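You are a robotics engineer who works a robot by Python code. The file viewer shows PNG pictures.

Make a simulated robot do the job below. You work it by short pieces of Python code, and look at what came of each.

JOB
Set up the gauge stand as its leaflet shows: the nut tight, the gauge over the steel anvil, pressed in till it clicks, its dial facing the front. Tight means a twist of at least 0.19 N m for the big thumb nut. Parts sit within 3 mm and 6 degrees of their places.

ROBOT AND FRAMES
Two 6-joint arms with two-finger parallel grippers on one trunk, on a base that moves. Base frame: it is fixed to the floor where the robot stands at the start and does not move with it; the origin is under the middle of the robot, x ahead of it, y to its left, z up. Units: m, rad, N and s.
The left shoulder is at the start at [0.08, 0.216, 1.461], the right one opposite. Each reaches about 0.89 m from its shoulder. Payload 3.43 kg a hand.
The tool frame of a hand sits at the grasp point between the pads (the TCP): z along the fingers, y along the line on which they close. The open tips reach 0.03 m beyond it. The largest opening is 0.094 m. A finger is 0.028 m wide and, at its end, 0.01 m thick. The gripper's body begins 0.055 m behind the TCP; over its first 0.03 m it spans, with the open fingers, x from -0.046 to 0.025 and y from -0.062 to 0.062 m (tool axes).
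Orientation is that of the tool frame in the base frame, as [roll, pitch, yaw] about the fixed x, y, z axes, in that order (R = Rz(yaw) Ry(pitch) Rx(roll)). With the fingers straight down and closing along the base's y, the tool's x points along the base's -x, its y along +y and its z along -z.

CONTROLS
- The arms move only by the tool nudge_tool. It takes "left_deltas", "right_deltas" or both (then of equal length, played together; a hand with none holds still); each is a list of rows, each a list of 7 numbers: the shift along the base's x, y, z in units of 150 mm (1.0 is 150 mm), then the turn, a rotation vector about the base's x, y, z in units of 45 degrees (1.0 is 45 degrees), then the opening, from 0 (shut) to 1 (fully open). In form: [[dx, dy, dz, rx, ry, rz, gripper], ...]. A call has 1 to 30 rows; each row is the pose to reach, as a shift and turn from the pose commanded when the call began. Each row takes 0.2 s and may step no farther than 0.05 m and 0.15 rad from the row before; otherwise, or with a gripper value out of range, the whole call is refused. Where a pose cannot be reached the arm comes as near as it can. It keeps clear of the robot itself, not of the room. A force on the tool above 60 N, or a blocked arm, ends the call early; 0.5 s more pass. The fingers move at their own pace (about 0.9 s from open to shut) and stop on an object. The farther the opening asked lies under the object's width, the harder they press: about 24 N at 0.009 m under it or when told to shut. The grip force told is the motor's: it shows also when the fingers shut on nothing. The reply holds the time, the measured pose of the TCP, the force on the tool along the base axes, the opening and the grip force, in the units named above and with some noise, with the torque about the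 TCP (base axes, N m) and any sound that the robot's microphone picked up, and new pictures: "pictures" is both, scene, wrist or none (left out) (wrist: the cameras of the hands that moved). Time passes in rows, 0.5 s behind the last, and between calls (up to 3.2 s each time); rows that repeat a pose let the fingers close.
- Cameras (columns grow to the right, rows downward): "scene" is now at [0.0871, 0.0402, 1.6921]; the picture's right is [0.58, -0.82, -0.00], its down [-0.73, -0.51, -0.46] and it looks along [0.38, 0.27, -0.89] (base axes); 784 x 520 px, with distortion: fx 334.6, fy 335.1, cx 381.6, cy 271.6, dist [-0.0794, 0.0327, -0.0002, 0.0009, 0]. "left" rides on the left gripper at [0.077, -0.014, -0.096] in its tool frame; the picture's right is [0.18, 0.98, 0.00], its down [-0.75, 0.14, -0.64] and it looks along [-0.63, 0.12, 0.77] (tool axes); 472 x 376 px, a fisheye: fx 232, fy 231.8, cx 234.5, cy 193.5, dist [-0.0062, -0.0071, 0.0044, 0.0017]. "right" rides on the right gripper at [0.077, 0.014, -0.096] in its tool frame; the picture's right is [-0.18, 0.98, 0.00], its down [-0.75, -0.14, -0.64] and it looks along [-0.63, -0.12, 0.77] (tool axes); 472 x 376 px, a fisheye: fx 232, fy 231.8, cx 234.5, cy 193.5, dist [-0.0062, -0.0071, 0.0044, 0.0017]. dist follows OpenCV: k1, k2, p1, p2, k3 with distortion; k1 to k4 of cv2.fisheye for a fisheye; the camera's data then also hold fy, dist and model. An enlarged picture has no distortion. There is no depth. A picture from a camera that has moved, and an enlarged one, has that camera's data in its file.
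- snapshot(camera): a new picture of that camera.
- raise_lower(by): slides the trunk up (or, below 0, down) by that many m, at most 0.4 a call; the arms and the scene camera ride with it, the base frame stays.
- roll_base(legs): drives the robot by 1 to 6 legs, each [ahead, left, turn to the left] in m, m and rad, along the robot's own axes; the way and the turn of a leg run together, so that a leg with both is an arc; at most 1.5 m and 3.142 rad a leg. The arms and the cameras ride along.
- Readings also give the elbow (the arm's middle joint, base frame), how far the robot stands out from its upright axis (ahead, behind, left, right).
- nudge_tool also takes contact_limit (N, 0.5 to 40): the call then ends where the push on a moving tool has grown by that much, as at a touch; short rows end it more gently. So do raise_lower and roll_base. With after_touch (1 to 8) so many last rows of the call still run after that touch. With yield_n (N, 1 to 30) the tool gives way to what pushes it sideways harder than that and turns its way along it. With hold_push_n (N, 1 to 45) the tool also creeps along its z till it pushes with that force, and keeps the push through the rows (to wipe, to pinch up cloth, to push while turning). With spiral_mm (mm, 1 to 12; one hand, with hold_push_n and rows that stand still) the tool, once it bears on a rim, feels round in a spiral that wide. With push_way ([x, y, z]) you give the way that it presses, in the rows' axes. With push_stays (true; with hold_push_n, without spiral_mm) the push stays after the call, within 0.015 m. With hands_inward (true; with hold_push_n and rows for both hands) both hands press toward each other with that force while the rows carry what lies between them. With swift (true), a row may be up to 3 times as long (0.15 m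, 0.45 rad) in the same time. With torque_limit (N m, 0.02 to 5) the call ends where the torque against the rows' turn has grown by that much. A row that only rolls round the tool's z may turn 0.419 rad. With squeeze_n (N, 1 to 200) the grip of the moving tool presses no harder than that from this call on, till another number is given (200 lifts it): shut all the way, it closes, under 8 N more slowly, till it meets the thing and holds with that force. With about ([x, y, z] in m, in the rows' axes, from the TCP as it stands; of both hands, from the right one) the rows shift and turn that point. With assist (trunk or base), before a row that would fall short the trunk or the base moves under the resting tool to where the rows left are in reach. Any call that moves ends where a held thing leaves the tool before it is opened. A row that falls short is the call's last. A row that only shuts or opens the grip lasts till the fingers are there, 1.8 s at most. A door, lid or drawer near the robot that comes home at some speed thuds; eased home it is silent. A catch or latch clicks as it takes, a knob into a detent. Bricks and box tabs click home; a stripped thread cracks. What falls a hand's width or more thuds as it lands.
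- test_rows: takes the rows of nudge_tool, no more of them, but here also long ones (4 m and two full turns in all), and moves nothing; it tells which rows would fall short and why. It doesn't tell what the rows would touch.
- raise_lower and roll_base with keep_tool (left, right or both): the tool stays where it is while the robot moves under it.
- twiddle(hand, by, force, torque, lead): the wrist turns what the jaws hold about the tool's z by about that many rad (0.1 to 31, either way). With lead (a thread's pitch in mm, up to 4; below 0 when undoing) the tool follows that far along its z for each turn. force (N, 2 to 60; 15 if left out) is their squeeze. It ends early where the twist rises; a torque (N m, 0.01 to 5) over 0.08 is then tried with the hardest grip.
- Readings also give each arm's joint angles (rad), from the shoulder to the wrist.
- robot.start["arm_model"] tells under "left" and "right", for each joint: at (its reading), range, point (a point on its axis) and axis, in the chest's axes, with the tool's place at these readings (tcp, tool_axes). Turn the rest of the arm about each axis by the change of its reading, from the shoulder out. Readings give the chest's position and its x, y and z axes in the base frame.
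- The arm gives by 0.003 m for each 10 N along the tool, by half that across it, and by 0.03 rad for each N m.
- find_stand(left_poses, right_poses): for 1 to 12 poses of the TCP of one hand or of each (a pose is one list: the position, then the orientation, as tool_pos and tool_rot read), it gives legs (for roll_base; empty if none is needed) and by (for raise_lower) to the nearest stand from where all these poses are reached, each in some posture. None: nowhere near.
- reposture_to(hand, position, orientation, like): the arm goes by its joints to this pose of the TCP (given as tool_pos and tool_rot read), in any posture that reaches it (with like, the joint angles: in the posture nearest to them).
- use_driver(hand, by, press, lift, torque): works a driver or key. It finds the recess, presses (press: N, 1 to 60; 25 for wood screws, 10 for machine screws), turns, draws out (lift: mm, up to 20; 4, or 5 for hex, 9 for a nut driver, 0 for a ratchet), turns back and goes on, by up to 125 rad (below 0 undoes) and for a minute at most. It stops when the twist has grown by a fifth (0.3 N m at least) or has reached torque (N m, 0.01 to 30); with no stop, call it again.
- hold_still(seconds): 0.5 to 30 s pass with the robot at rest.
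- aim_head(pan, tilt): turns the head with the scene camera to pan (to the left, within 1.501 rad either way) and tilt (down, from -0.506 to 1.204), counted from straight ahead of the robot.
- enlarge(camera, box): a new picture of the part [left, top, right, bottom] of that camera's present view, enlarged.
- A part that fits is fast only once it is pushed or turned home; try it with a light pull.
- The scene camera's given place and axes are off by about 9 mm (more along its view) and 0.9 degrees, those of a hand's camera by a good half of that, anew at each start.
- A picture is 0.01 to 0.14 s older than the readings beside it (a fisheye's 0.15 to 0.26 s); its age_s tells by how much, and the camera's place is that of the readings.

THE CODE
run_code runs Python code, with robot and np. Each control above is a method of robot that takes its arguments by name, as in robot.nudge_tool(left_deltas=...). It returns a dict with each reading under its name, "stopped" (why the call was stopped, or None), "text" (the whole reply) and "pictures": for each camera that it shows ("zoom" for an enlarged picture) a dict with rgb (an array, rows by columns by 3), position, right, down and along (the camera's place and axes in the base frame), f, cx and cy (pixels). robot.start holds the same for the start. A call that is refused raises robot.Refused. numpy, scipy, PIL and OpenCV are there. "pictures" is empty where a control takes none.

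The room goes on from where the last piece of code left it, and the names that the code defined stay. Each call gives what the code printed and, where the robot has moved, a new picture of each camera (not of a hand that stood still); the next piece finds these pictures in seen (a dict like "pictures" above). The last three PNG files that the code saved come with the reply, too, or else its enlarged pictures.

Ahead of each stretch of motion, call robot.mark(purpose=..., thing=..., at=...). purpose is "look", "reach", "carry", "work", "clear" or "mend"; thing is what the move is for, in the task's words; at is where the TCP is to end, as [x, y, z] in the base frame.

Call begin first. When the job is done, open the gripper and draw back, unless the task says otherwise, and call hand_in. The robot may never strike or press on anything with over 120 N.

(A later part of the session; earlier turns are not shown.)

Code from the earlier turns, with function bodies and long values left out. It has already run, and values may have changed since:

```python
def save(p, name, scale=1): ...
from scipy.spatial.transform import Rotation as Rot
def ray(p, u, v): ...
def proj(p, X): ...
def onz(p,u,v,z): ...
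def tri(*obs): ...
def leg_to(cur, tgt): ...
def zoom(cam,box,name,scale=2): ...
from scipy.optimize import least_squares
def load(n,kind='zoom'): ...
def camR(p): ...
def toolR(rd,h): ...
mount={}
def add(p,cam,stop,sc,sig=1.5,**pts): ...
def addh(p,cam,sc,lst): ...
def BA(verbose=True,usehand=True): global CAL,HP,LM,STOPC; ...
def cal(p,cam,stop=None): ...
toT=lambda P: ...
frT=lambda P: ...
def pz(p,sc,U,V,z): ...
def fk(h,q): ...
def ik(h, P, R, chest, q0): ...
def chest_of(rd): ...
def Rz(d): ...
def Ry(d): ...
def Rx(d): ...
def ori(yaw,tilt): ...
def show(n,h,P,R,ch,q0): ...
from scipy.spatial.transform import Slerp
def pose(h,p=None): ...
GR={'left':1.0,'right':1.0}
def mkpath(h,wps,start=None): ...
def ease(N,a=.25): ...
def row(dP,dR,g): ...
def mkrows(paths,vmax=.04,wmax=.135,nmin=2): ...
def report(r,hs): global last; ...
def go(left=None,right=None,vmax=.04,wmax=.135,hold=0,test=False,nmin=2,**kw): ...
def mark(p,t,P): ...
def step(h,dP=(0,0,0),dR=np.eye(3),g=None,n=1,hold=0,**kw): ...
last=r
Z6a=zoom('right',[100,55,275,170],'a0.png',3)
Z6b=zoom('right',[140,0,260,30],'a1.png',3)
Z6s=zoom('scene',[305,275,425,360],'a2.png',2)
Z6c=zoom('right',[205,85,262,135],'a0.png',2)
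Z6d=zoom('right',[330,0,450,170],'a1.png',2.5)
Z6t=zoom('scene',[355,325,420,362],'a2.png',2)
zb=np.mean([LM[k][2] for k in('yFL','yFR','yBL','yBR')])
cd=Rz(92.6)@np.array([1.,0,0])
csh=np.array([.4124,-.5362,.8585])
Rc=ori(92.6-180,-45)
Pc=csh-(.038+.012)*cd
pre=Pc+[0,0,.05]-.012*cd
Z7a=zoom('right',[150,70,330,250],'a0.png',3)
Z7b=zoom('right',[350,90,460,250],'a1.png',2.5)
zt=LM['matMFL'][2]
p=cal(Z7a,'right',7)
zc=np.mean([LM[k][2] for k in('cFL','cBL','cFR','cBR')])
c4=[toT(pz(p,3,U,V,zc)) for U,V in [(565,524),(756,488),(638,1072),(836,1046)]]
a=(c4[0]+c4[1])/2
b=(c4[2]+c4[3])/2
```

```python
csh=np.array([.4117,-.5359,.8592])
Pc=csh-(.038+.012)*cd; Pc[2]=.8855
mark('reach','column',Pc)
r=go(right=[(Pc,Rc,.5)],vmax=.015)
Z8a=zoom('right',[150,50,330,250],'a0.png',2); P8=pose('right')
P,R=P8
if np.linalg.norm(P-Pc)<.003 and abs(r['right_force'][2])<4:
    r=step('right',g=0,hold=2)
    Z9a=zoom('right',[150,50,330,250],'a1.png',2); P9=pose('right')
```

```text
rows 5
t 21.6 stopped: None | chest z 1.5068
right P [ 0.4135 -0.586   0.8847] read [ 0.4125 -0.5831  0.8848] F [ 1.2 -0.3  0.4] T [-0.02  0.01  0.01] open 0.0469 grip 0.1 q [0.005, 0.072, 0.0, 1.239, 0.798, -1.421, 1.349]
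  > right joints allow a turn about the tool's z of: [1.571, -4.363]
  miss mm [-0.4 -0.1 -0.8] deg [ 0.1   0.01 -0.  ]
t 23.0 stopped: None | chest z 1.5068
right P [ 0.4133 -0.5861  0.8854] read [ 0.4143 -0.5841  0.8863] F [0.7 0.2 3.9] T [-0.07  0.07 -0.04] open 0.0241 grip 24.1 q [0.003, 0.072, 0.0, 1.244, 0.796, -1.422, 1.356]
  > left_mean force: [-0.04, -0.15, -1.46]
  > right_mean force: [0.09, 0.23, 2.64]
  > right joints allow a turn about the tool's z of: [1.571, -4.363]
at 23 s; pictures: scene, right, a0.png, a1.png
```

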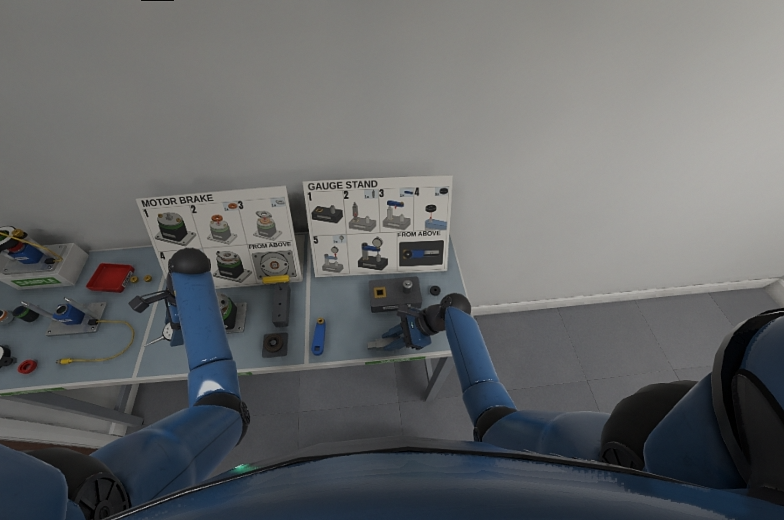

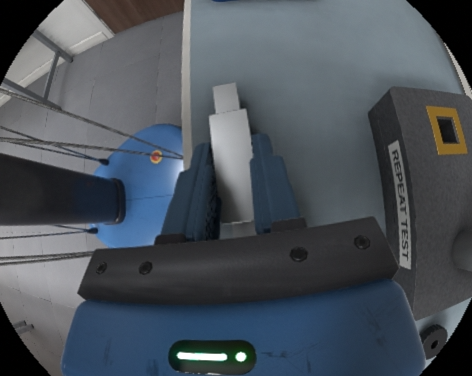

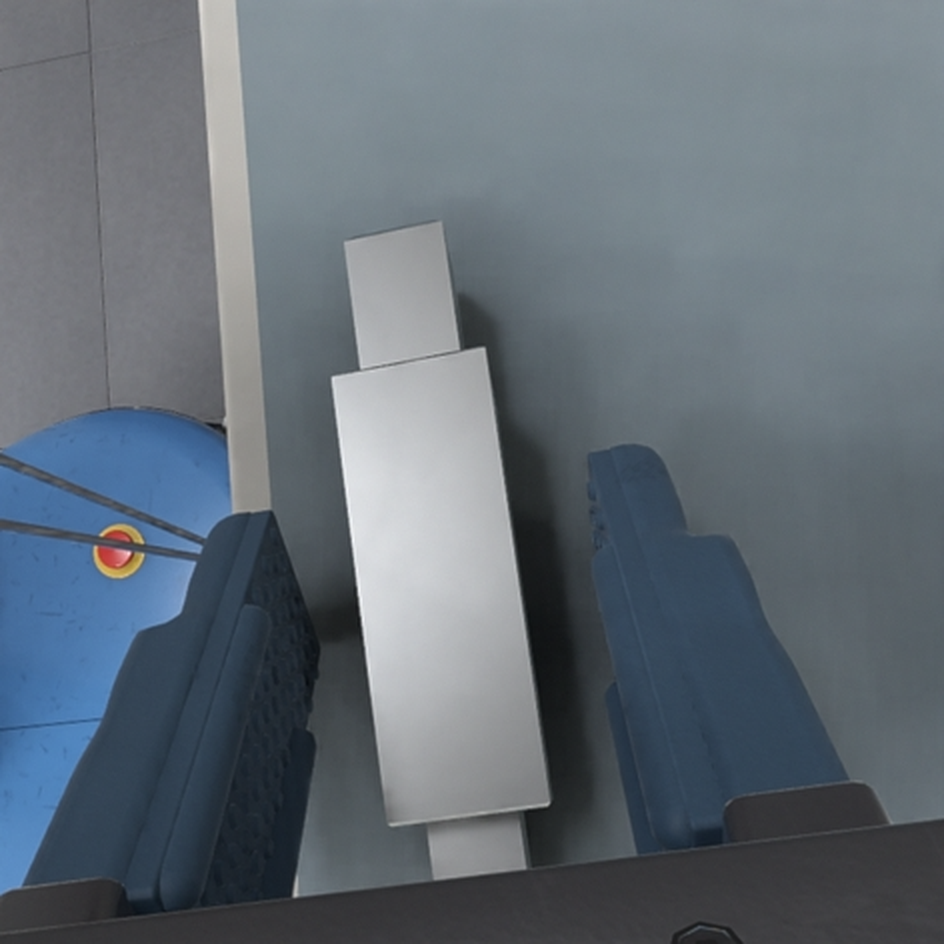

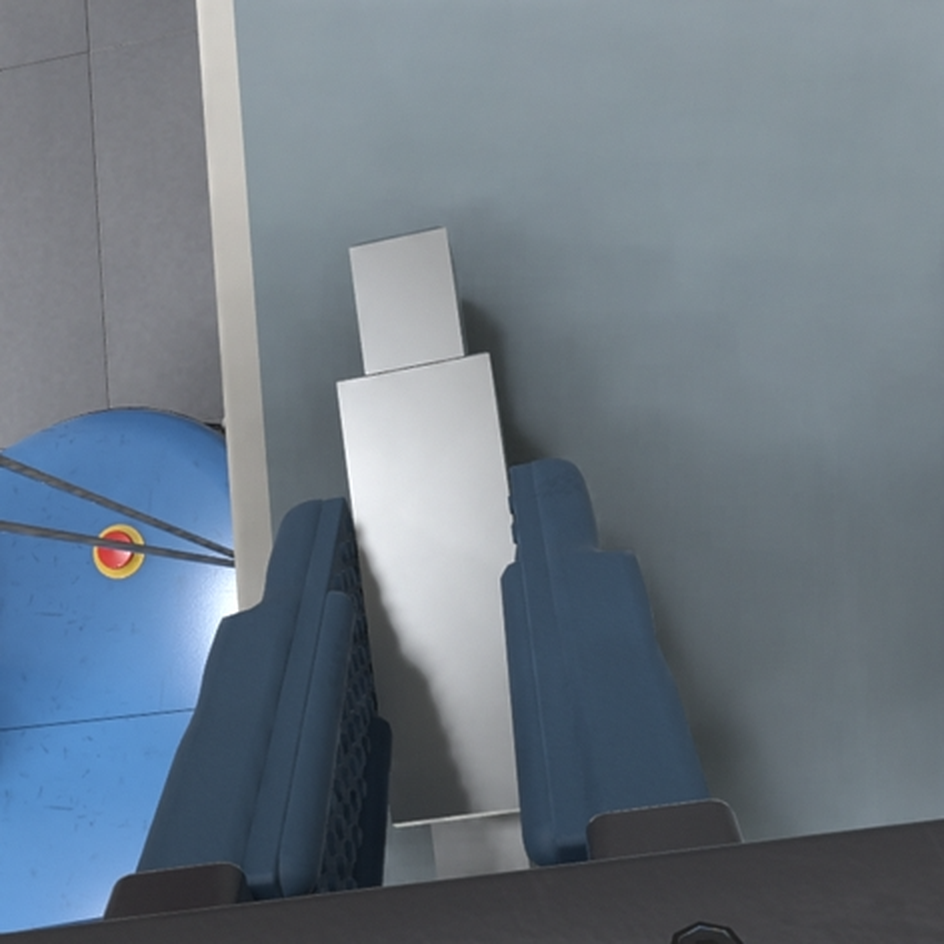

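```python
add(Z8a,'right',8,2,cFL=(332,377),cBL=(485,347),cFR=(387,823),cBR=(550,803),fFL=(344,242),fBL=(442,221))
CP=dict(cFL=(-.012,-.012,.0004),cBL=(-.012,.012,.0004),cFR=(-.012,-.012,.0696),cBR=(-.012,.012,.0696),fFL=(-.008,-.008,-.0237),fBL=(-.008,.008,-.0237))
def cam_in_tool(h):
    R,p=mount[h]; e=CAL[h]; return R@Rot.from_rotvec(e[3:]).as_matrix(), p+R@e[:3]
def dcam(p,sc,U,V):
    d=np.array([((U+.5)/sc-.5-p['cx'])/p['f'],((V+.5)/sc-.5-p['cy'])/p['f'],1]); return d/np.linalg.norm(d)
def pnp(h,p,sc,pts,R0,t0,sr=.02,st=.003,sig=1.):
    Rc_,pc_=cam_in_tool(h); X=np.array([a for a,b in pts]); D=np.array([Rc_@dcam(p,sc,*b) for a,b in pts])
    def f(x):
        R=Rot.from_rotvec(x[3:]).as_matrix()@R0; v=X@R.T+t0+x[:3]-pc_; v/=np.linalg.norm(v,axis=1)[:,None]
        return np.concatenate([((v-D)*sc*p['f']/sig).ravel(),x[:3]/st,x[3:]/sr])
    s=least_squares(f,np.zeros(6)); print('pnp dt mm',(s.x[:3]*1000).round(2),'drot deg',np.degrees(s.x[3:]).round(2),'res',np.abs(s.fun[:-6]).max().round(2))
    return Rot.from_rotvec(s.x[3:]).as_matrix()@R0,t0+s.x[:3]
RC=np.stack([[0,0,-1.],np.cross(cd,[0,0,1.]),-cd],1)
P,R=P8; RCt0=R.T@RC; tCt0=R.T@(csh+.0004*cd-P); print(tCt0)
pnp('right',Z8a,2,[(CP[k],v) for k,v in dict(cFL=(332,377),cBL=(485,347),cFR=(387,823),cBR=(550,803),fFL=(344,242),fBL=(442,221)).items()],RCt0,tCt0)
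RCt,tCt=pnp('right',Z9a,2,[(CP[k],v) for k,v in dict(cFL=(337,382),cBL=(489,353),cFR=(393,824),fFL=(349,248),fBL=(446,227)).items()],RCt0,tCt0,sr=.008)
print(tCt)
SK=np.mean([toT(LM[k]) for k in('yFL','yFR','yBL','yBR')],0); print(SK)
Ri=Rz(0.1)@RCt.T; Pi=SK-Ri@tCt; print(Pi,Rot.from_matrix(Ri@ori(0,45).T).as_rotvec(degrees=True))
P,R=pose('right'); sl=Slerp([0,1],Rot.from_matrix([R,Ri]))
W=[(P+[0,0,.035],R,0),(np.array([.455,-.578,.985]),sl(.55).as_matrix(),0),(Pi+[-.006,0,.056],Ri,0),(Pi+[0,0,.036],Ri,0)]
f,_,_=mkpath('right',W); ch=chest_of(last); q=np.array(last['right_joint angles'])
for s in np.linspace(0,1,11):
    p_,r_,_=f(s); q,e,pts=ik('right',p_,r_,ch,q); print(p_.round(3),'foot',(p_+r_@(tCt+RCt@[0,0,-.025])).round(3),'cam',(p_+r_@mount['right'][1]).round(3),q.round(2),round(e,4))
go(right=W,test=True);
```

```text
[0.0176 0.0004 0.0538]
pnp dt mm [ 0.68 -0.78 -0.15] drot deg [-0.09  0.    0.01] res 0.56
pnp dt mm [-0.54 -0.36  0.8 ] drot deg [0.04 0.08 0.02] res 0.33
[0.017  0.0001 0.0546]
[ 0.5638 -0.5614  0.8875]
[ 0.5373 -0.5615  0.9381] [0.0179 0.0193 0.1283]
[ 0.413 -0.586  0.885] foot [ 0.41  -0.511  0.859] cam [ 0.427 -0.599  1.007] [ 0.01  0.07  0.    1.24  0.79 -1.42  1.35] 0.0
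[ 0.414 -0.586  0.934] foot [ 0.408 -0.513  0.902] cam [ 0.42  -0.59   1.057] [-0.02  0.02  0.    1.49  0.71 -1.53  1.42] 0.0
[ 0.419 -0.585  0.953] foot [ 0.408 -0.518  0.911] cam [ 0.408 -0.574  1.076] [-0.08  0.01  0.    1.61  0.58 -1.56  1.36] 0.0
[ 0.427 -0.584  0.967] foot [ 0.414 -0.524  0.916] cam [ 0.398 -0.559  1.085] [-0.15  0.01  0.    1.7   0.45 -1.57  1.28] 0.0
[ 0.437 -0.582  0.977] foot [ 0.425 -0.53   0.916] cam [ 0.389 -0.548  1.086] [-0.21  0.01  0.    1.75  0.31 -1.55  1.18] 0.0
[ 0.449 -0.579  0.983] foot [ 0.439 -0.537  0.915] cam [ 0.382 -0.54   1.079] [-0.28  0.01  0.    1.78  0.18 -1.51  1.07] 0.0
[ 0.461 -0.577  0.987] foot [ 0.456 -0.545  0.913] cam [ 0.377 -0.535  1.068] [-0.34  0.    0.    1.79  0.04 -1.44  0.96] 0.0
[ 0.477 -0.572  0.99 ] foot [ 0.479 -0.55   0.913] cam [ 0.378 -0.533  1.054] [-0.4   0.01  0.    1.77 -0.09 -1.34  0.86] 0.0
[ 0.496 -0.567  0.992] foot [ 0.506 -0.554  0.914] cam [ 0.386 -0.534  1.038] [-0.44  0.01  0.    1.74 -0.21 -1.23  0.75] 0.0
[ 0.516 -0.563  0.994] foot [ 0.536 -0.558  0.916] cam [ 0.398 -0.54   1.021] [-0.47  0.02  0.    1.68 -0.32 -1.09  0.65] 0.0
[ 0.537 -0.562  0.974] foot [ 0.564 -0.561  0.898] cam [ 0.415 -0.548  0.988] [-0.46  0.04  0.    1.56 -0.41 -0.91  0.6 ] 0.0
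rows 23
every row is in reach
at 23 s; pictures: scene
```

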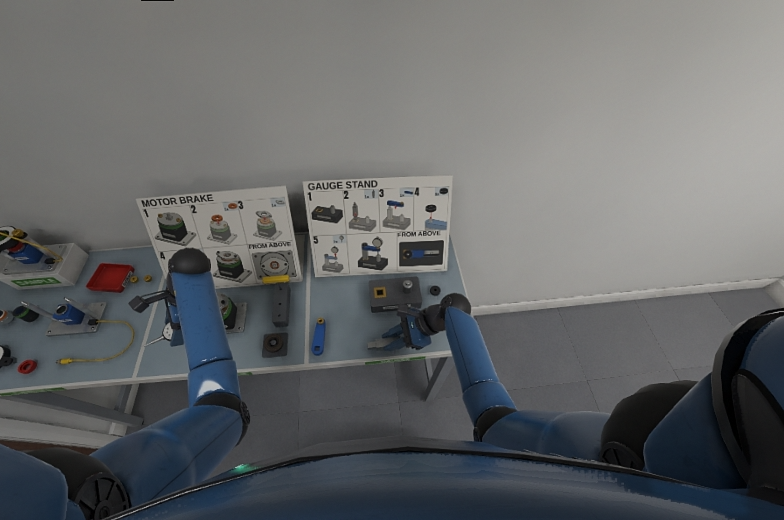

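```python
mark('carry','column',Pi)
r=go(right=W,vmax=.03)
Z10a=zoom('right',[170,40,290,160],'a0.png',3); P10=pose('right')
Z10b=zoom('right',[150,50,330,250],'a1.png',2)
Z10s=zoom('scene',[350,255,430,320],'a2.png',2)
```

```text
rows 23
t 28.6 stopped: None | chest z 1.5049
right P [ 0.5371 -0.561   0.9738] read [ 0.5365 -0.5591  0.9737] F [-0.1 -0.5 -3.7] T [0.02 0.08 0.01] open 0.0241 grip 23.7 q [-0.469, 0.047, 0.0, 1.56, -0.417, -0.923, 0.609]
  > right joints allow a turn about the tool's z of: [2.269, -3.491]
  miss mm [-0.1  0.5 -0.3] deg [-0.02 -0.06 -0.28]
at 29 s; pictures: scene, right, a0.png, a1.png, a2.png
```

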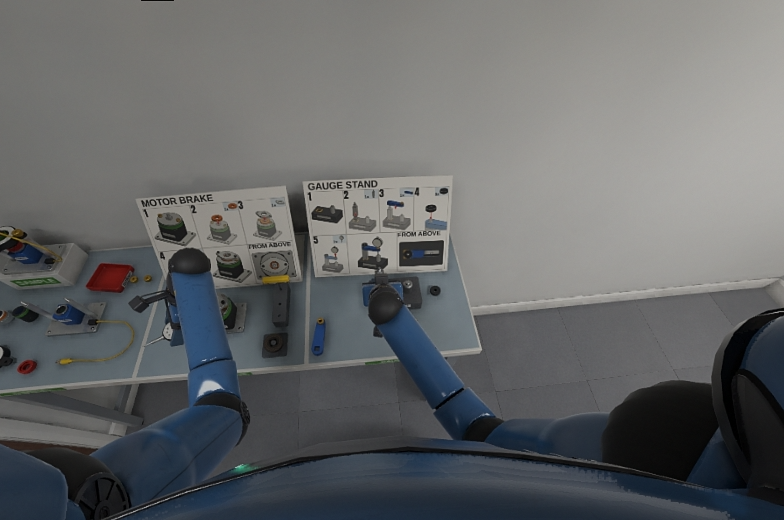

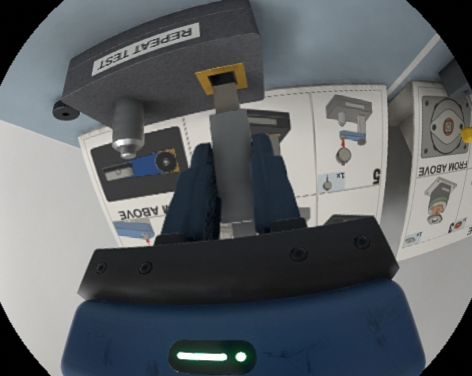

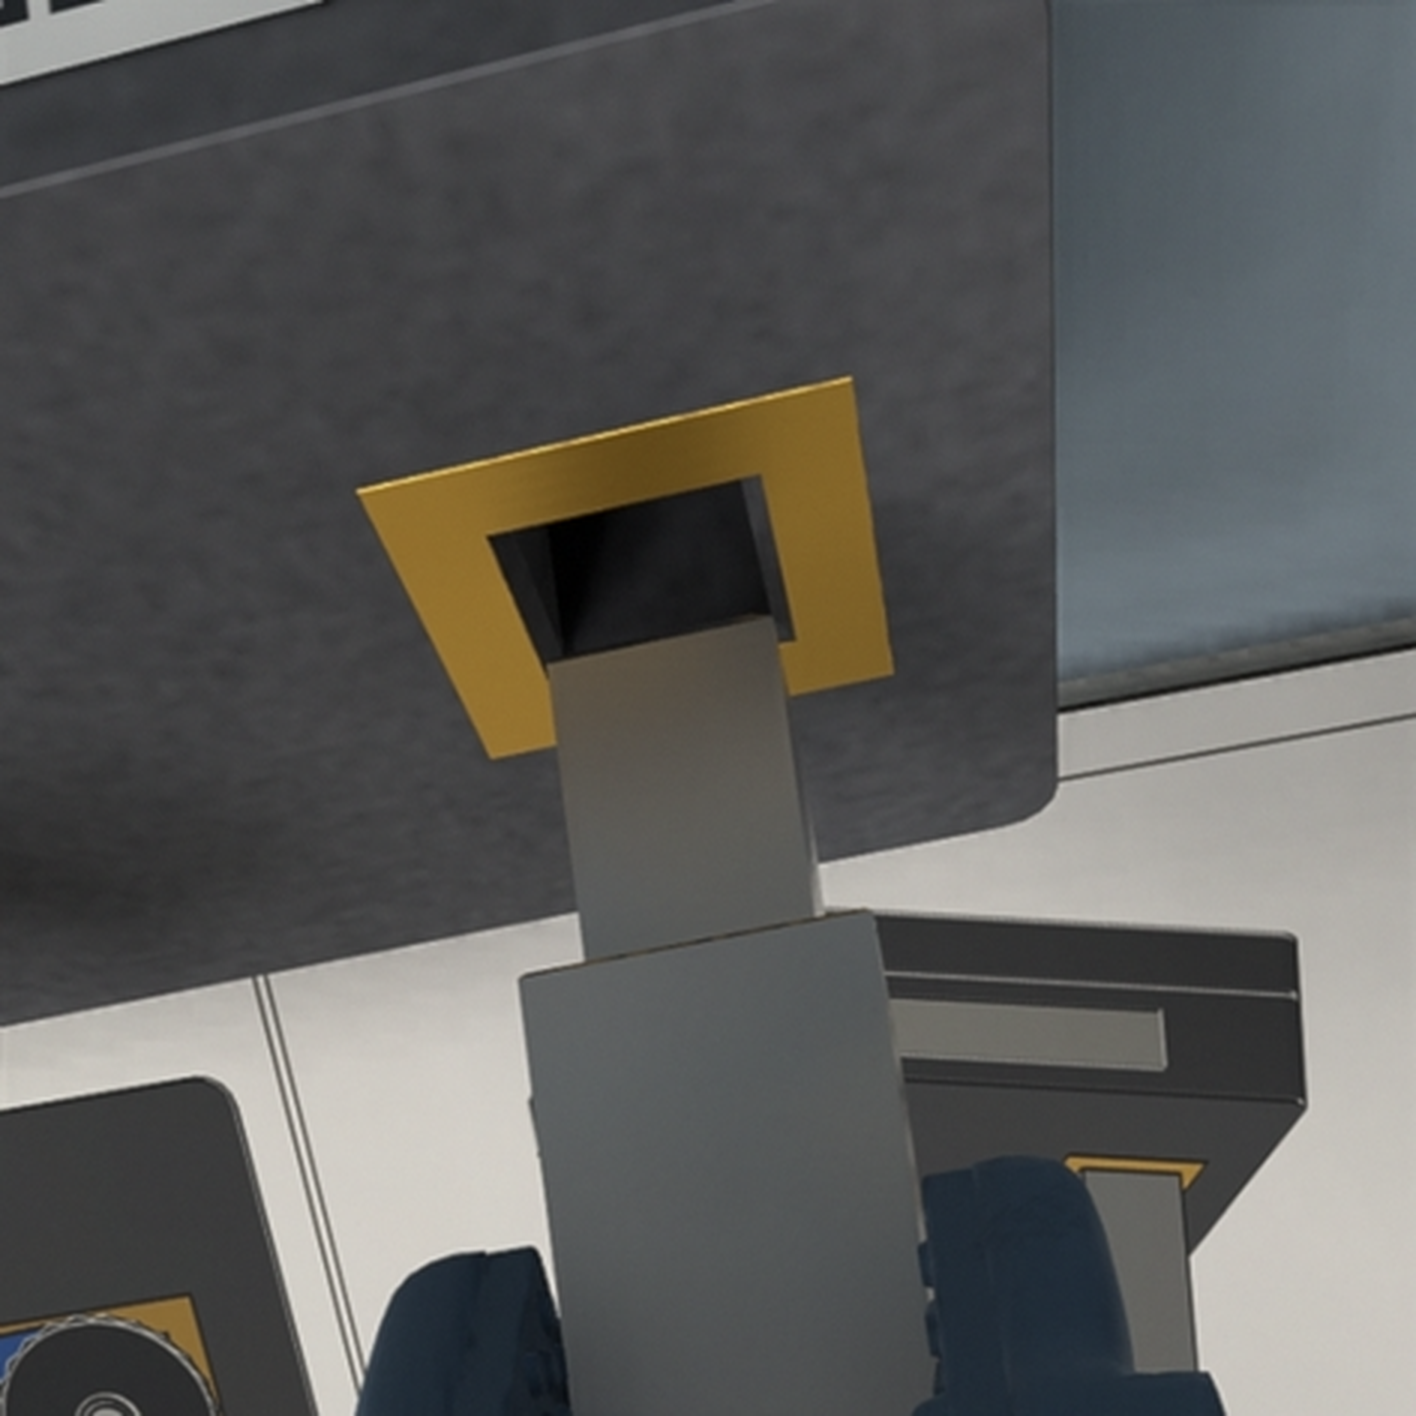

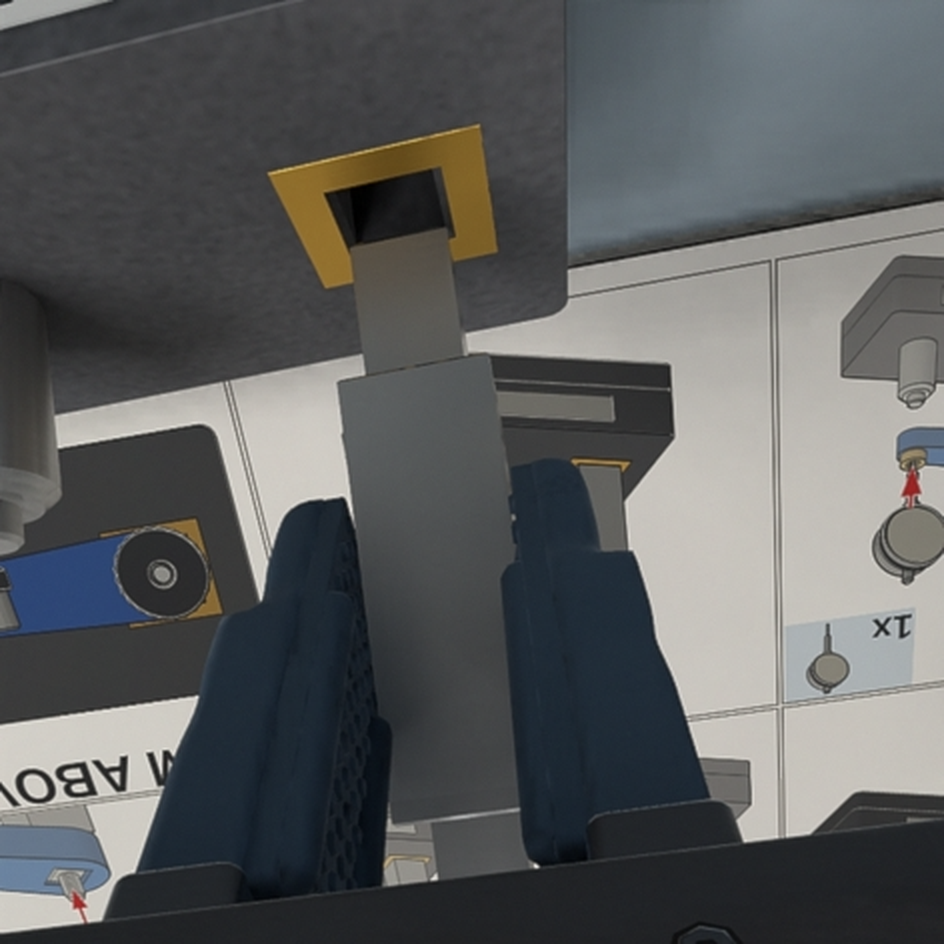

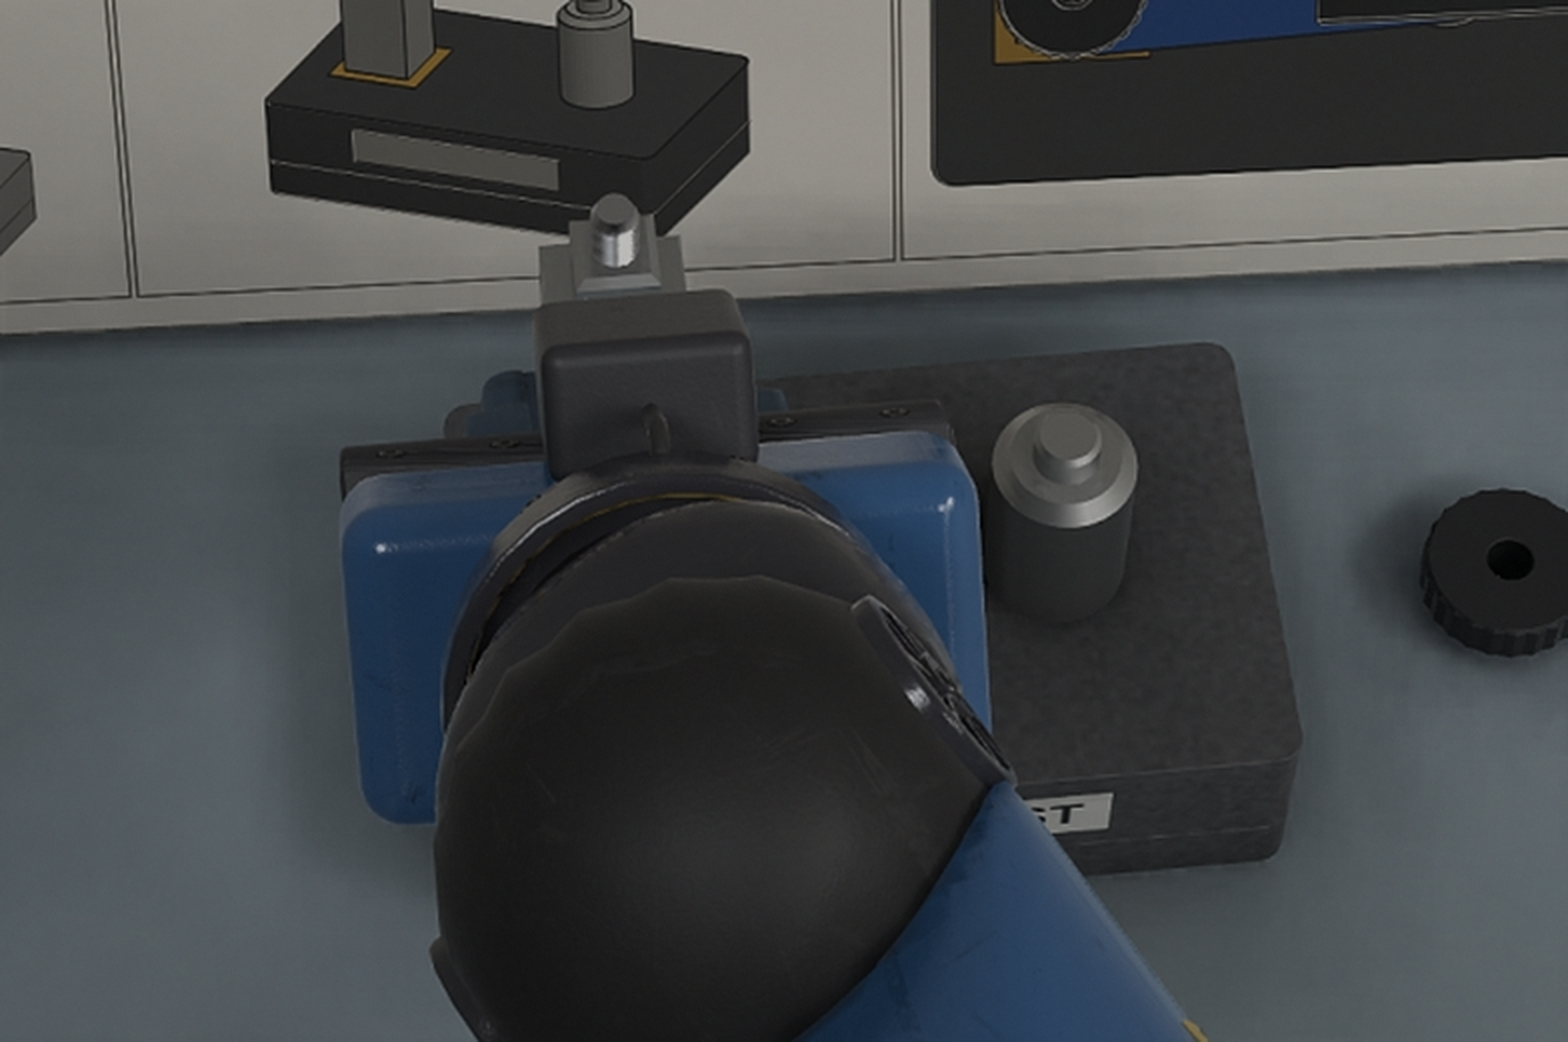

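```python
add(Z10a,'right',10,3,yFL=(852,378),yFR=(357,492),yBR=(490,760),yBL=(894,673))
add(Z10s,'scene',10,2,anvil=(1069,433),nut=(1510,559))
BA(verbose=False)
zt=LM['matMFL'][2]; SK=np.mean([toT(LM[k]) for k in('yFL','yFR','yBL','yBR')],0); print('zt',zt,'SK',SK,'anvil',toT(LM['anvil']),'nut',toT(LM['nut']))
RCt,tCt=pnp('right',Z10b,2,[(CP[k],v) for k,v in dict(cFL=(338,382),cBL=(489,353),cFR=(392,821),fFL=(350,248),fBL=(446,227)).items()],RCt,tCt,sr=.008)
P,R=P10
foot=P+R@(tCt+RCt@[0,0,-.025]); print('foot',foot,'col rot',Rot.from_matrix(R@RCt).as_rotvec(degrees=True))
hs=np.mean([np.linalg.norm(LM['yFL']-LM['yFR']),np.linalg.norm(LM['yBL']-LM['yBR']),np.linalg.norm(LM['yFL']-LM['yBL']),np.linalg.norm(LM['yFR']-LM['yBR'])])/2; print(hs)
Rs,ts=pnp('right',Z10a,3,[((-hs,hs,0),(852,378)),((-hs,-hs,0),(357,492)),((hs,-hs,0),(490,760)),((hs,hs,0),(894,673))],R.T,R.T@(SK-P),sr=.003,st=.001,sig=1.5)
print('socket seen',P+R@ts,Rot.from_matrix(R@Rs).as_rotvec(degrees=True))
stud=P+R@(tCt+RCt@[0,0,.098]); print('stud',stud,'scene',toT(pz(cal(Z10s,'scene',10),2,614,212,stud[2])))
```

```text
rms 0.6671357435374355 bad [(('right', 0), 'cBL', np.float64(2.8))] hand [1.2 0.9 1.4 1.3 0.3 0.4 0.2 0.3 1.4 1.8 0.7 1.2 0.2 0.1 0.3 0.5]
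scene [ 0.0031  0.0031 -0.0098  0.0075 -0.0032  0.0014] +- [0.0013 0.0016 0.0008 0.0015 0.0013 0.0009]
left [ 0.0016 -0.0037 -0.0077 -0.0026  0.0016  0.0058] +- [0.0002 0.0005 0.0005 0.0017 0.0012 0.001 ]
right [ 0.0015  0.003   0.0011  0.0054 -0.0078  0.0033] +- [0.0002 0.0004 0.0005 0.0017 0.0011 0.0009]
hp [ 0.0133  0.029   0.0234 -0.0634  0.0216  0.0393]
zt 0.8488942419946782 SK [ 0.5633 -0.5616  0.889 ] anvil [ 0.5633 -0.6415  0.9338] nut [ 0.5689 -0.7314  0.8646]
pnp dt mm [ 0.12  0.02 -0.15] drot deg [-0.14  0.11  0.1 ] res 0.55
foot [ 0.5635 -0.5609  0.8982] col rot [ 0.1484  0.0588 -0.1586]
0.016809580756211518
pnp dt mm [-1.06 -0.43 -1.12] drot deg [ 0.03  0.   -0.06] res 0.6
socket seen [ 0.5633 -0.562   0.8905] [-0.064   0.0024  0.0275]
stud [ 0.5636 -0.5612  1.0212] scene [ 0.5606 -0.5605  1.0212]
at 29 s; pictures: none, as the robot has not moved
```

```python
BA(verbose=False,usehand=False)
zt=LM['matMFL'][2]; SK=np.mean([toT(LM[k]) for k in('yFL','yFR','yBL','yBR')],0); print('zt',zt,'SK',SK,'anvil',toT(LM['anvil']),'nut',toT(LM['nut']))
for n in LM:
    if n[0] in 'ycft': print(n,toT(LM[n]))
for k in STOPC: print(k,STOPC[k])
P,R=P8; csh=toT(LM['cFL']+LM['cBL'])/2-[0,0,.012]; tCt0=R.T@(csh+.0004*cd-P)
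RCt,tCt=pnp('right',Z10b,2,[(CP[k],v) for k,v in dict(cFL=(338,382),cBL=(489,353),cFR=(392,821),fFL=(350,248),fBL=(446,227)).items()],RCt0,tCt0,sr=.008); print(tCt)
P,R=P10
foot=P+R@(tCt+RCt@[0,0,-.025]); print('foot',foot,'col rot',Rot.from_matrix(R@RCt).as_rotvec(degrees=True))
hs=np.mean([np.linalg.norm(LM['yFL']-LM['yFR']),np.linalg.norm(LM['yBL']-LM['yBR']),np.linalg.norm(LM['yFL']-LM['yBL']),np.linalg.norm(LM['yFR']-LM['yBR'])])/2; print(hs)
Rs,ts=pnp('right',Z10a,3,[((-hs,hs,0),(852,378)),((-hs,-hs,0),(357,492)),((hs,-hs,0),(490,760)),((hs,hs,0),(894,673))],R.T,R.T@(SK-P),sr=.003,st=.001,sig=1.5)
print('socket seen',P+R@ts,Rot.from_matrix(R@Rs).as_rotvec(degrees=True))
```

```text
rms 0.6236984640276124 bad [(('right', 0), 'cBL', np.float64(2.8))] hand [0. 0. 0. 0. 0. 0. 0. 0. 0. 0. 0. 0. 0. 0. 0. 0.]
scene [ 0.0019  0.0038 -0.0102  0.0081 -0.0027  0.0004] +- [0.0014 0.0016 0.001  0.0016 0.0014 0.0011]
left [ 0.0016 -0.0051 -0.0079 -0.0045  0.0019  0.0052] +- [0.0007 0.0007 0.0008 0.0018 0.0015 0.0012]
right [ 0.0019  0.0022  0.0002  0.0032 -0.0082  0.0026] +- [0.0005 0.0006 0.0006 0.0019 0.0013 0.0011]
hp [ 0.012   0.03    0.025  -0.062   0.0249  0.0449]
zt 0.8487043025732222 SK [ 0.5631 -0.5611  0.8894] anvil [ 0.563  -0.6409  0.9346] nut [ 0.5688 -0.7308  0.8654]
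camscrew [0.5374 0.4356 0.8585]
yFL [ 0.5464 -0.5443  0.8893]
yFR [ 0.5464 -0.578   0.8893]
yBR [ 0.5799 -0.5779  0.8896]
yBL [ 0.5799 -0.5442  0.8895]
cs2 [0.5377 0.307  0.8593]
cs3 [0.6107 0.3038 0.8675]
cBL [ 0.4234 -0.5352  0.8731]
cFL [ 0.3993 -0.536   0.8726]
cBR [ 0.4265 -0.6043  0.8725]
cFR [ 0.4025 -0.6053  0.8731]
fBL [ 0.4183 -0.5113  0.8692]
fFL [ 0.4023 -0.5117  0.8687]
tBR [ 0.4222 -0.619   0.8675]
tFR [ 0.4083 -0.6195  0.868 ]
cFLb [ 0.3989 -0.5356  0.852 ]
('scene', 1) [-0.      0.0001 -0.0001 -0.0003 -0.0001  0.0001]
('right', 1) [ 0.0005  0.0005 -0.     -0.0004  0.0001 -0.0001]
('left', 1) [-0.0006 -0.0003 -0.0002  0.0002 -0.0002 -0.0003]
('scene', 0) [-0.0001  0.      0.     -0.     -0.0004 -0.0004]
('right', 0) [-0.0003  0.0003 -0.0001 -0.0003 -0.0002 -0.0001]
('left', 0) [ 0.0003  0.0002 -0.0001 -0.0002  0.0001  0.0002]
('left', 2) [-0.0007 -0.0003  0.0002  0.0001 -0.0004 -0.0002]
('scene', 2) [ 0.      0.0001 -0.     -0.0005 -0.      0.0003]
('left', 3) [ 0.0008  0.0005 -0.0001 -0.0002  0.0003  0.0002]
('left', 5) [ 0.0002 -0.0001  0.0002  0.      0.0002  0.0002]
('right', 6) [-0.0006  0.     -0.0009  0.0004 -0.0001 -0.0002]
('scene', 6) [ 0.0001 -0.0001  0.0001  0.0008  0.0004  0.0001]
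('right', 7) [-0.     -0.0004  0.0005  0.0002 -0.0002  0.0003]
('right', 8) [ 0.0001  0.0001  0.0002 -0.0001  0.     -0.    ]
('right', 10) [ 0.0004 -0.0005  0.      0.0002  0.0002  0.0002]
('scene', 10) [ 0.     -0.      0.      0.0002  0.0001 -0.0001]
pnp dt mm [-1.03  0.48  1.27] drot deg [-0.08  0.1   0.07] res 0.49
[0.0179 0.0006 0.0541]
foot [ 0.5628 -0.5605  0.8979] col rot [ 0.1027 -0.0339 -0.1332]
0.01680791002684391
pnp dt mm [-0.16 -0.48 -1.03] drot deg [ 0.04 -0.03 -0.07] res 0.64
socket seen [ 0.5625 -0.5616  0.8903] [-0.0752 -0.0298  0.0184]
at 29 s; pictures: none, as the robot has not moved
```

```python
def descend(h,dxy,depth,dR=np.eye(3),dz=.004,first=2,**kw):
    n=int(np.ceil(depth/dz)); rv=Rot.from_matrix(dR).as_rotvec(); rows=[]
    for i in range(1,n+1):
        a=min(1,i/first); rows.append(row(np.array([dxy[0]*a,dxy[1]*a,-depth*i/n]),Rot.from_rotvec(rv*a).as_matrix(),GR[h]))
    r=robot.nudge_tool(**{h+'_deltas':rows},**kw); report(r,[h]); return r
P,R=P10
mark('carry','column',P+[-.0003,-.0011,-.033])
r=descend('right',(-.0003,-.0010),.036,dR=Rz(.15)@Rx(-.1),dz=.003,contact_limit=10)
Z11b=zoom('right',[150,50,330,250],'a1.png',2); P11=pose('right')
```

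```text
t 31.3 stopped: None | chest z 1.505
right P [ 0.5362 -0.5604  0.9403] read [ 0.5361 -0.56    0.9404] F [ 3.9 -1.1 -0.8] T [-0.05 -0.09  0.02] open 0.0241 grip 24.0 q [-0.466, 0.059, 0.0, 1.435, -0.456, -0.815, 0.668]
  > right joints allow a turn about the tool's z of: [2.269, -3.665]
at 31 s; pictures: scene, right, a1.png
```

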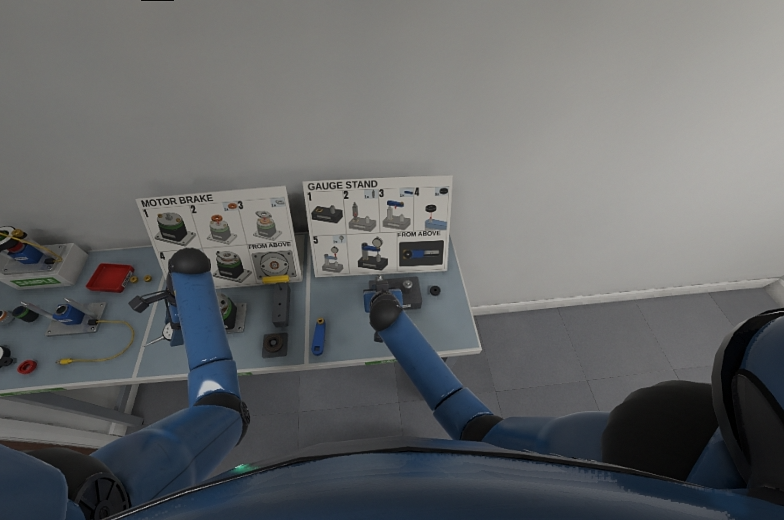

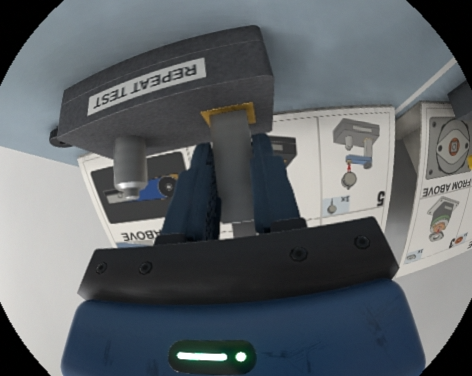

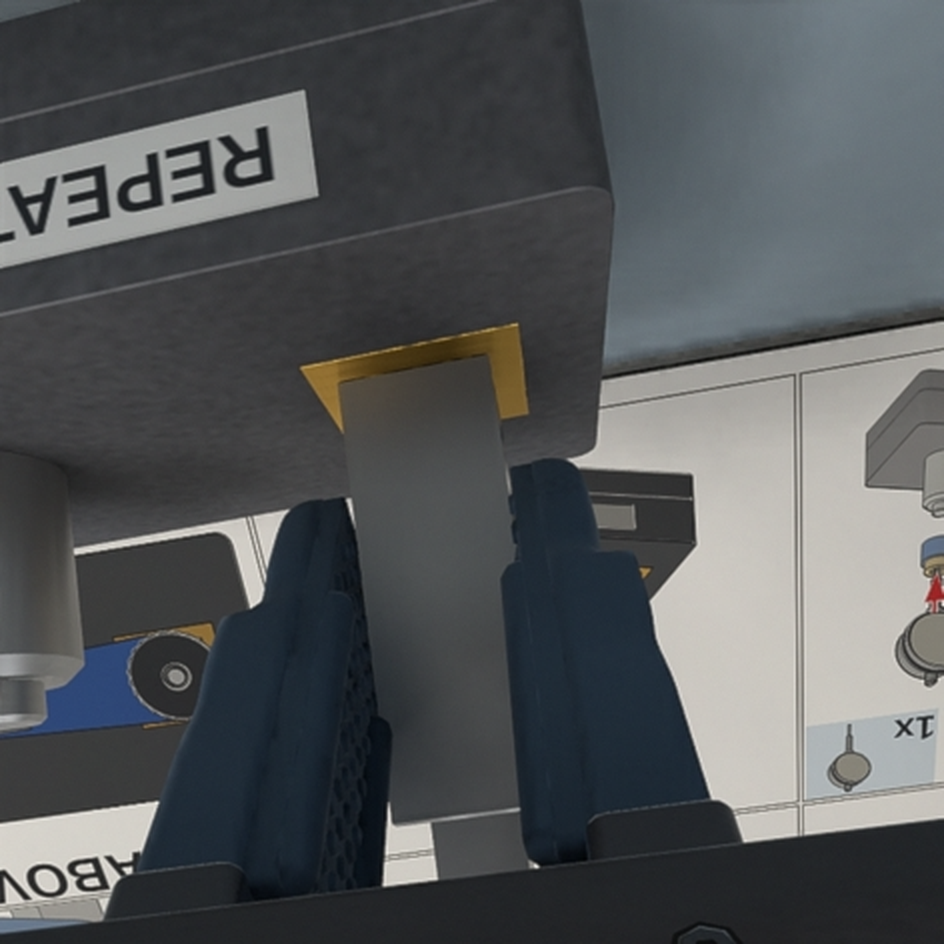

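```python
P,R=P11
Rs,ts=pnp('right',Z11b,2,[((-hs,hs,0),(518,324)),((-hs,-hs,0),(300,367)),((hs,hs,0),(528,415))],R.T,R.T@(SK-P),sr=.002,st=.001,sig=1.5)
print('socket',P+R@ts,'shoulder',P+R@tCt)
mark('work','column',P+[0,0,-.001])
r=descend('right',(.0004,0),.005,dz=.001,contact_limit=14)
Z12b=zoom('right',[185,85,275,145],'a1.png',2); P12=pose('right')
```

```text
pnp dt mm [1.03 1.5  0.04] drot deg [-0.   -0.03  0.02] res 0.87
socket [ 0.5624 -0.5596  0.8887] shoulder [ 0.5621 -0.5597  0.8895]
t 32.4 stopped: None | chest z 1.5051
right P [ 0.5365 -0.5611  0.9412] read [ 0.5358 -0.5599  0.9403] F [ 0.9 -0.2  9.9] T [-0.12 -0.11 -0.04] open 0.0241 grip 24.3 q [-0.466, 0.059, 0.0, 1.428, -0.461, -0.805, 0.672]
  > right joints allow a turn about the tool's z of: [2.269, -3.665]
at 32 s; pictures: scene, a1.png
```

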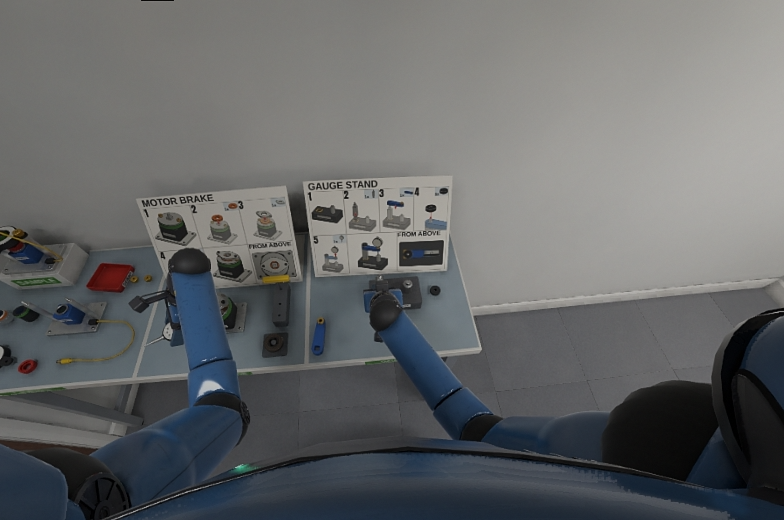

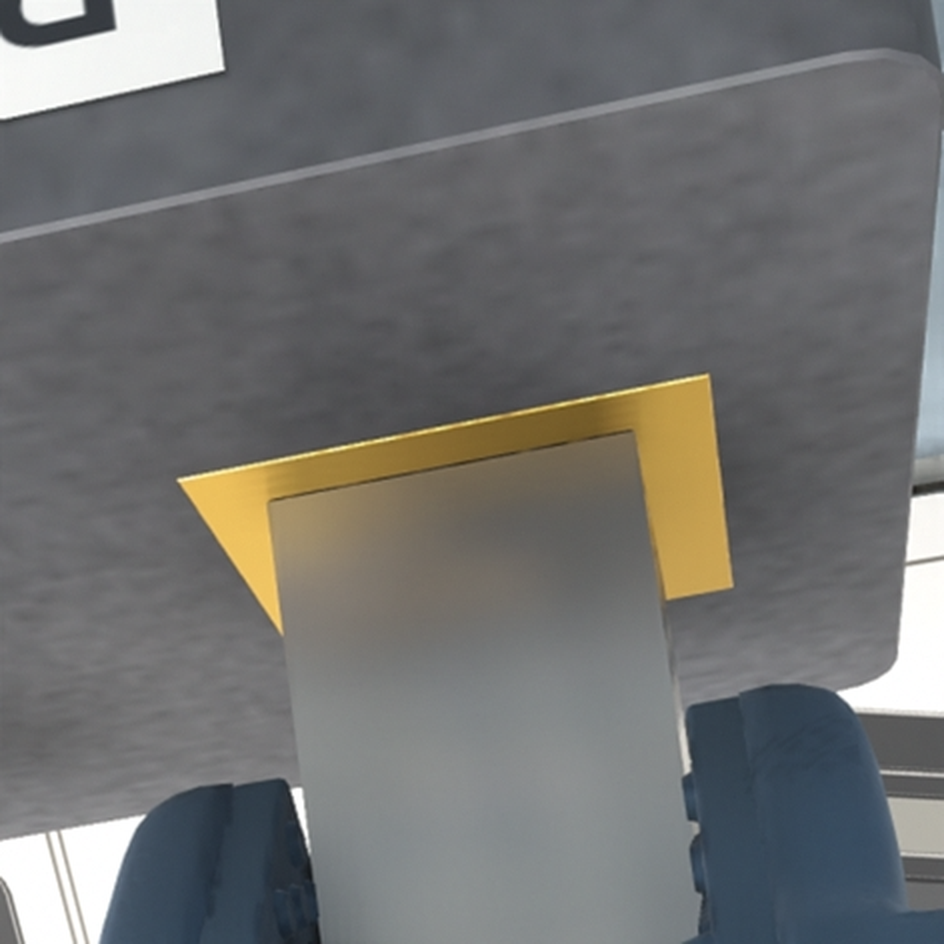

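```python
import inspect
P,R=P12
Rs,ts=pnp('right',Z12b,2,[((-hs,hs,0),(710,375)),((-hs,-hs,0),(177,480)),((hs,hs,0),(733,587))],R.T,R.T@(SK-P),sr=.002,st=.001,sig=1.5)
Rc_,pc_=cam_in_tool('right')
for U,V in [(269,501),(635,431)]:
    o=Rs.T@(pc_-ts); d=Rs.T@Rc_@dcam(Z12b,2,U,V); print('front lower corner',o+d*(-.012-o[0])/d[0])
AH=np.mean([toT(LM[k]) for k in('aFL','aFR','aBL','aBR')],0); AB=toT(LM['bush']); ay=np.degrees(np.arctan2(*(AB-AH)[1::-1])); print(AH,AB,ay)
ad=Rz(ay)@np.array([1.,0,0]); Pa=AH+.004*ad; Pa[2]=.883; Ra=ori(ay,0)
W=[(P+[-.04,0,.025],R,.58),(Pa+[0,0,.05],Ra,.58)]
go(right=W+[(Pa,Ra,.58)],test=True)
mark('clear','column',W[0][0])
r=step('right',(0,0,.004),g=.58,hold=1)
mark('reach','blue arm',Pa)
r=go(right=W,vmax=.03)
Z13a=zoom('right',[140,50,330,250],'a0.png',3); P13=pose('right')
Z13s=zoom('scene',[355,255,445,320],'a2.png',2)
```

```text
pnp dt mm [-0.63  0.84 -1.63] drot deg [-0.01 -0.03  0.02] res 0.58
front lower corner [-0.012  -0.0121  0.0002]
front lower corner [-0.012   0.0118  0.0003]
[ 0.4166 -0.3725  0.8644] [ 0.496  -0.383   0.8719] -7.585309119356851
rows 14
every row is in reach
t 33.1 stopped: None | chest z 1.5041
right P [ 0.5371 -0.5626  0.9356] read [ 0.5372 -0.5612  0.9361] F [0.  0.1 0. ] T [-0.02  0.02  0.  ] open 0.0549 grip 0.1 q [-0.464, 0.061, 0.0, 1.422, -0.457, -0.806, 0.67]
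  > right joints allow a turn about the tool's z of: [2.269, -3.665]
rows 15
t 36.3 stopped: None | chest z 1.5075
right P [ 0.4203 -0.3718  0.9343] read [ 0.4204 -0.3702  0.9341] F [-0.1 -0.4  0.5] T [0.   0.03 0.01] open 0.0549 grip 0.1 q [-0.777, 0.464, 0.0, 1.038, 0.002, -1.508, 0.909]
  > right joints allow a turn about the tool's z of: [2.094, -3.84]
  miss mm [-0.3  1.1  1.3] deg [-0.21  0.09  0.09]
at 36 s; pictures: scene, right, a0.png, a2.png
```

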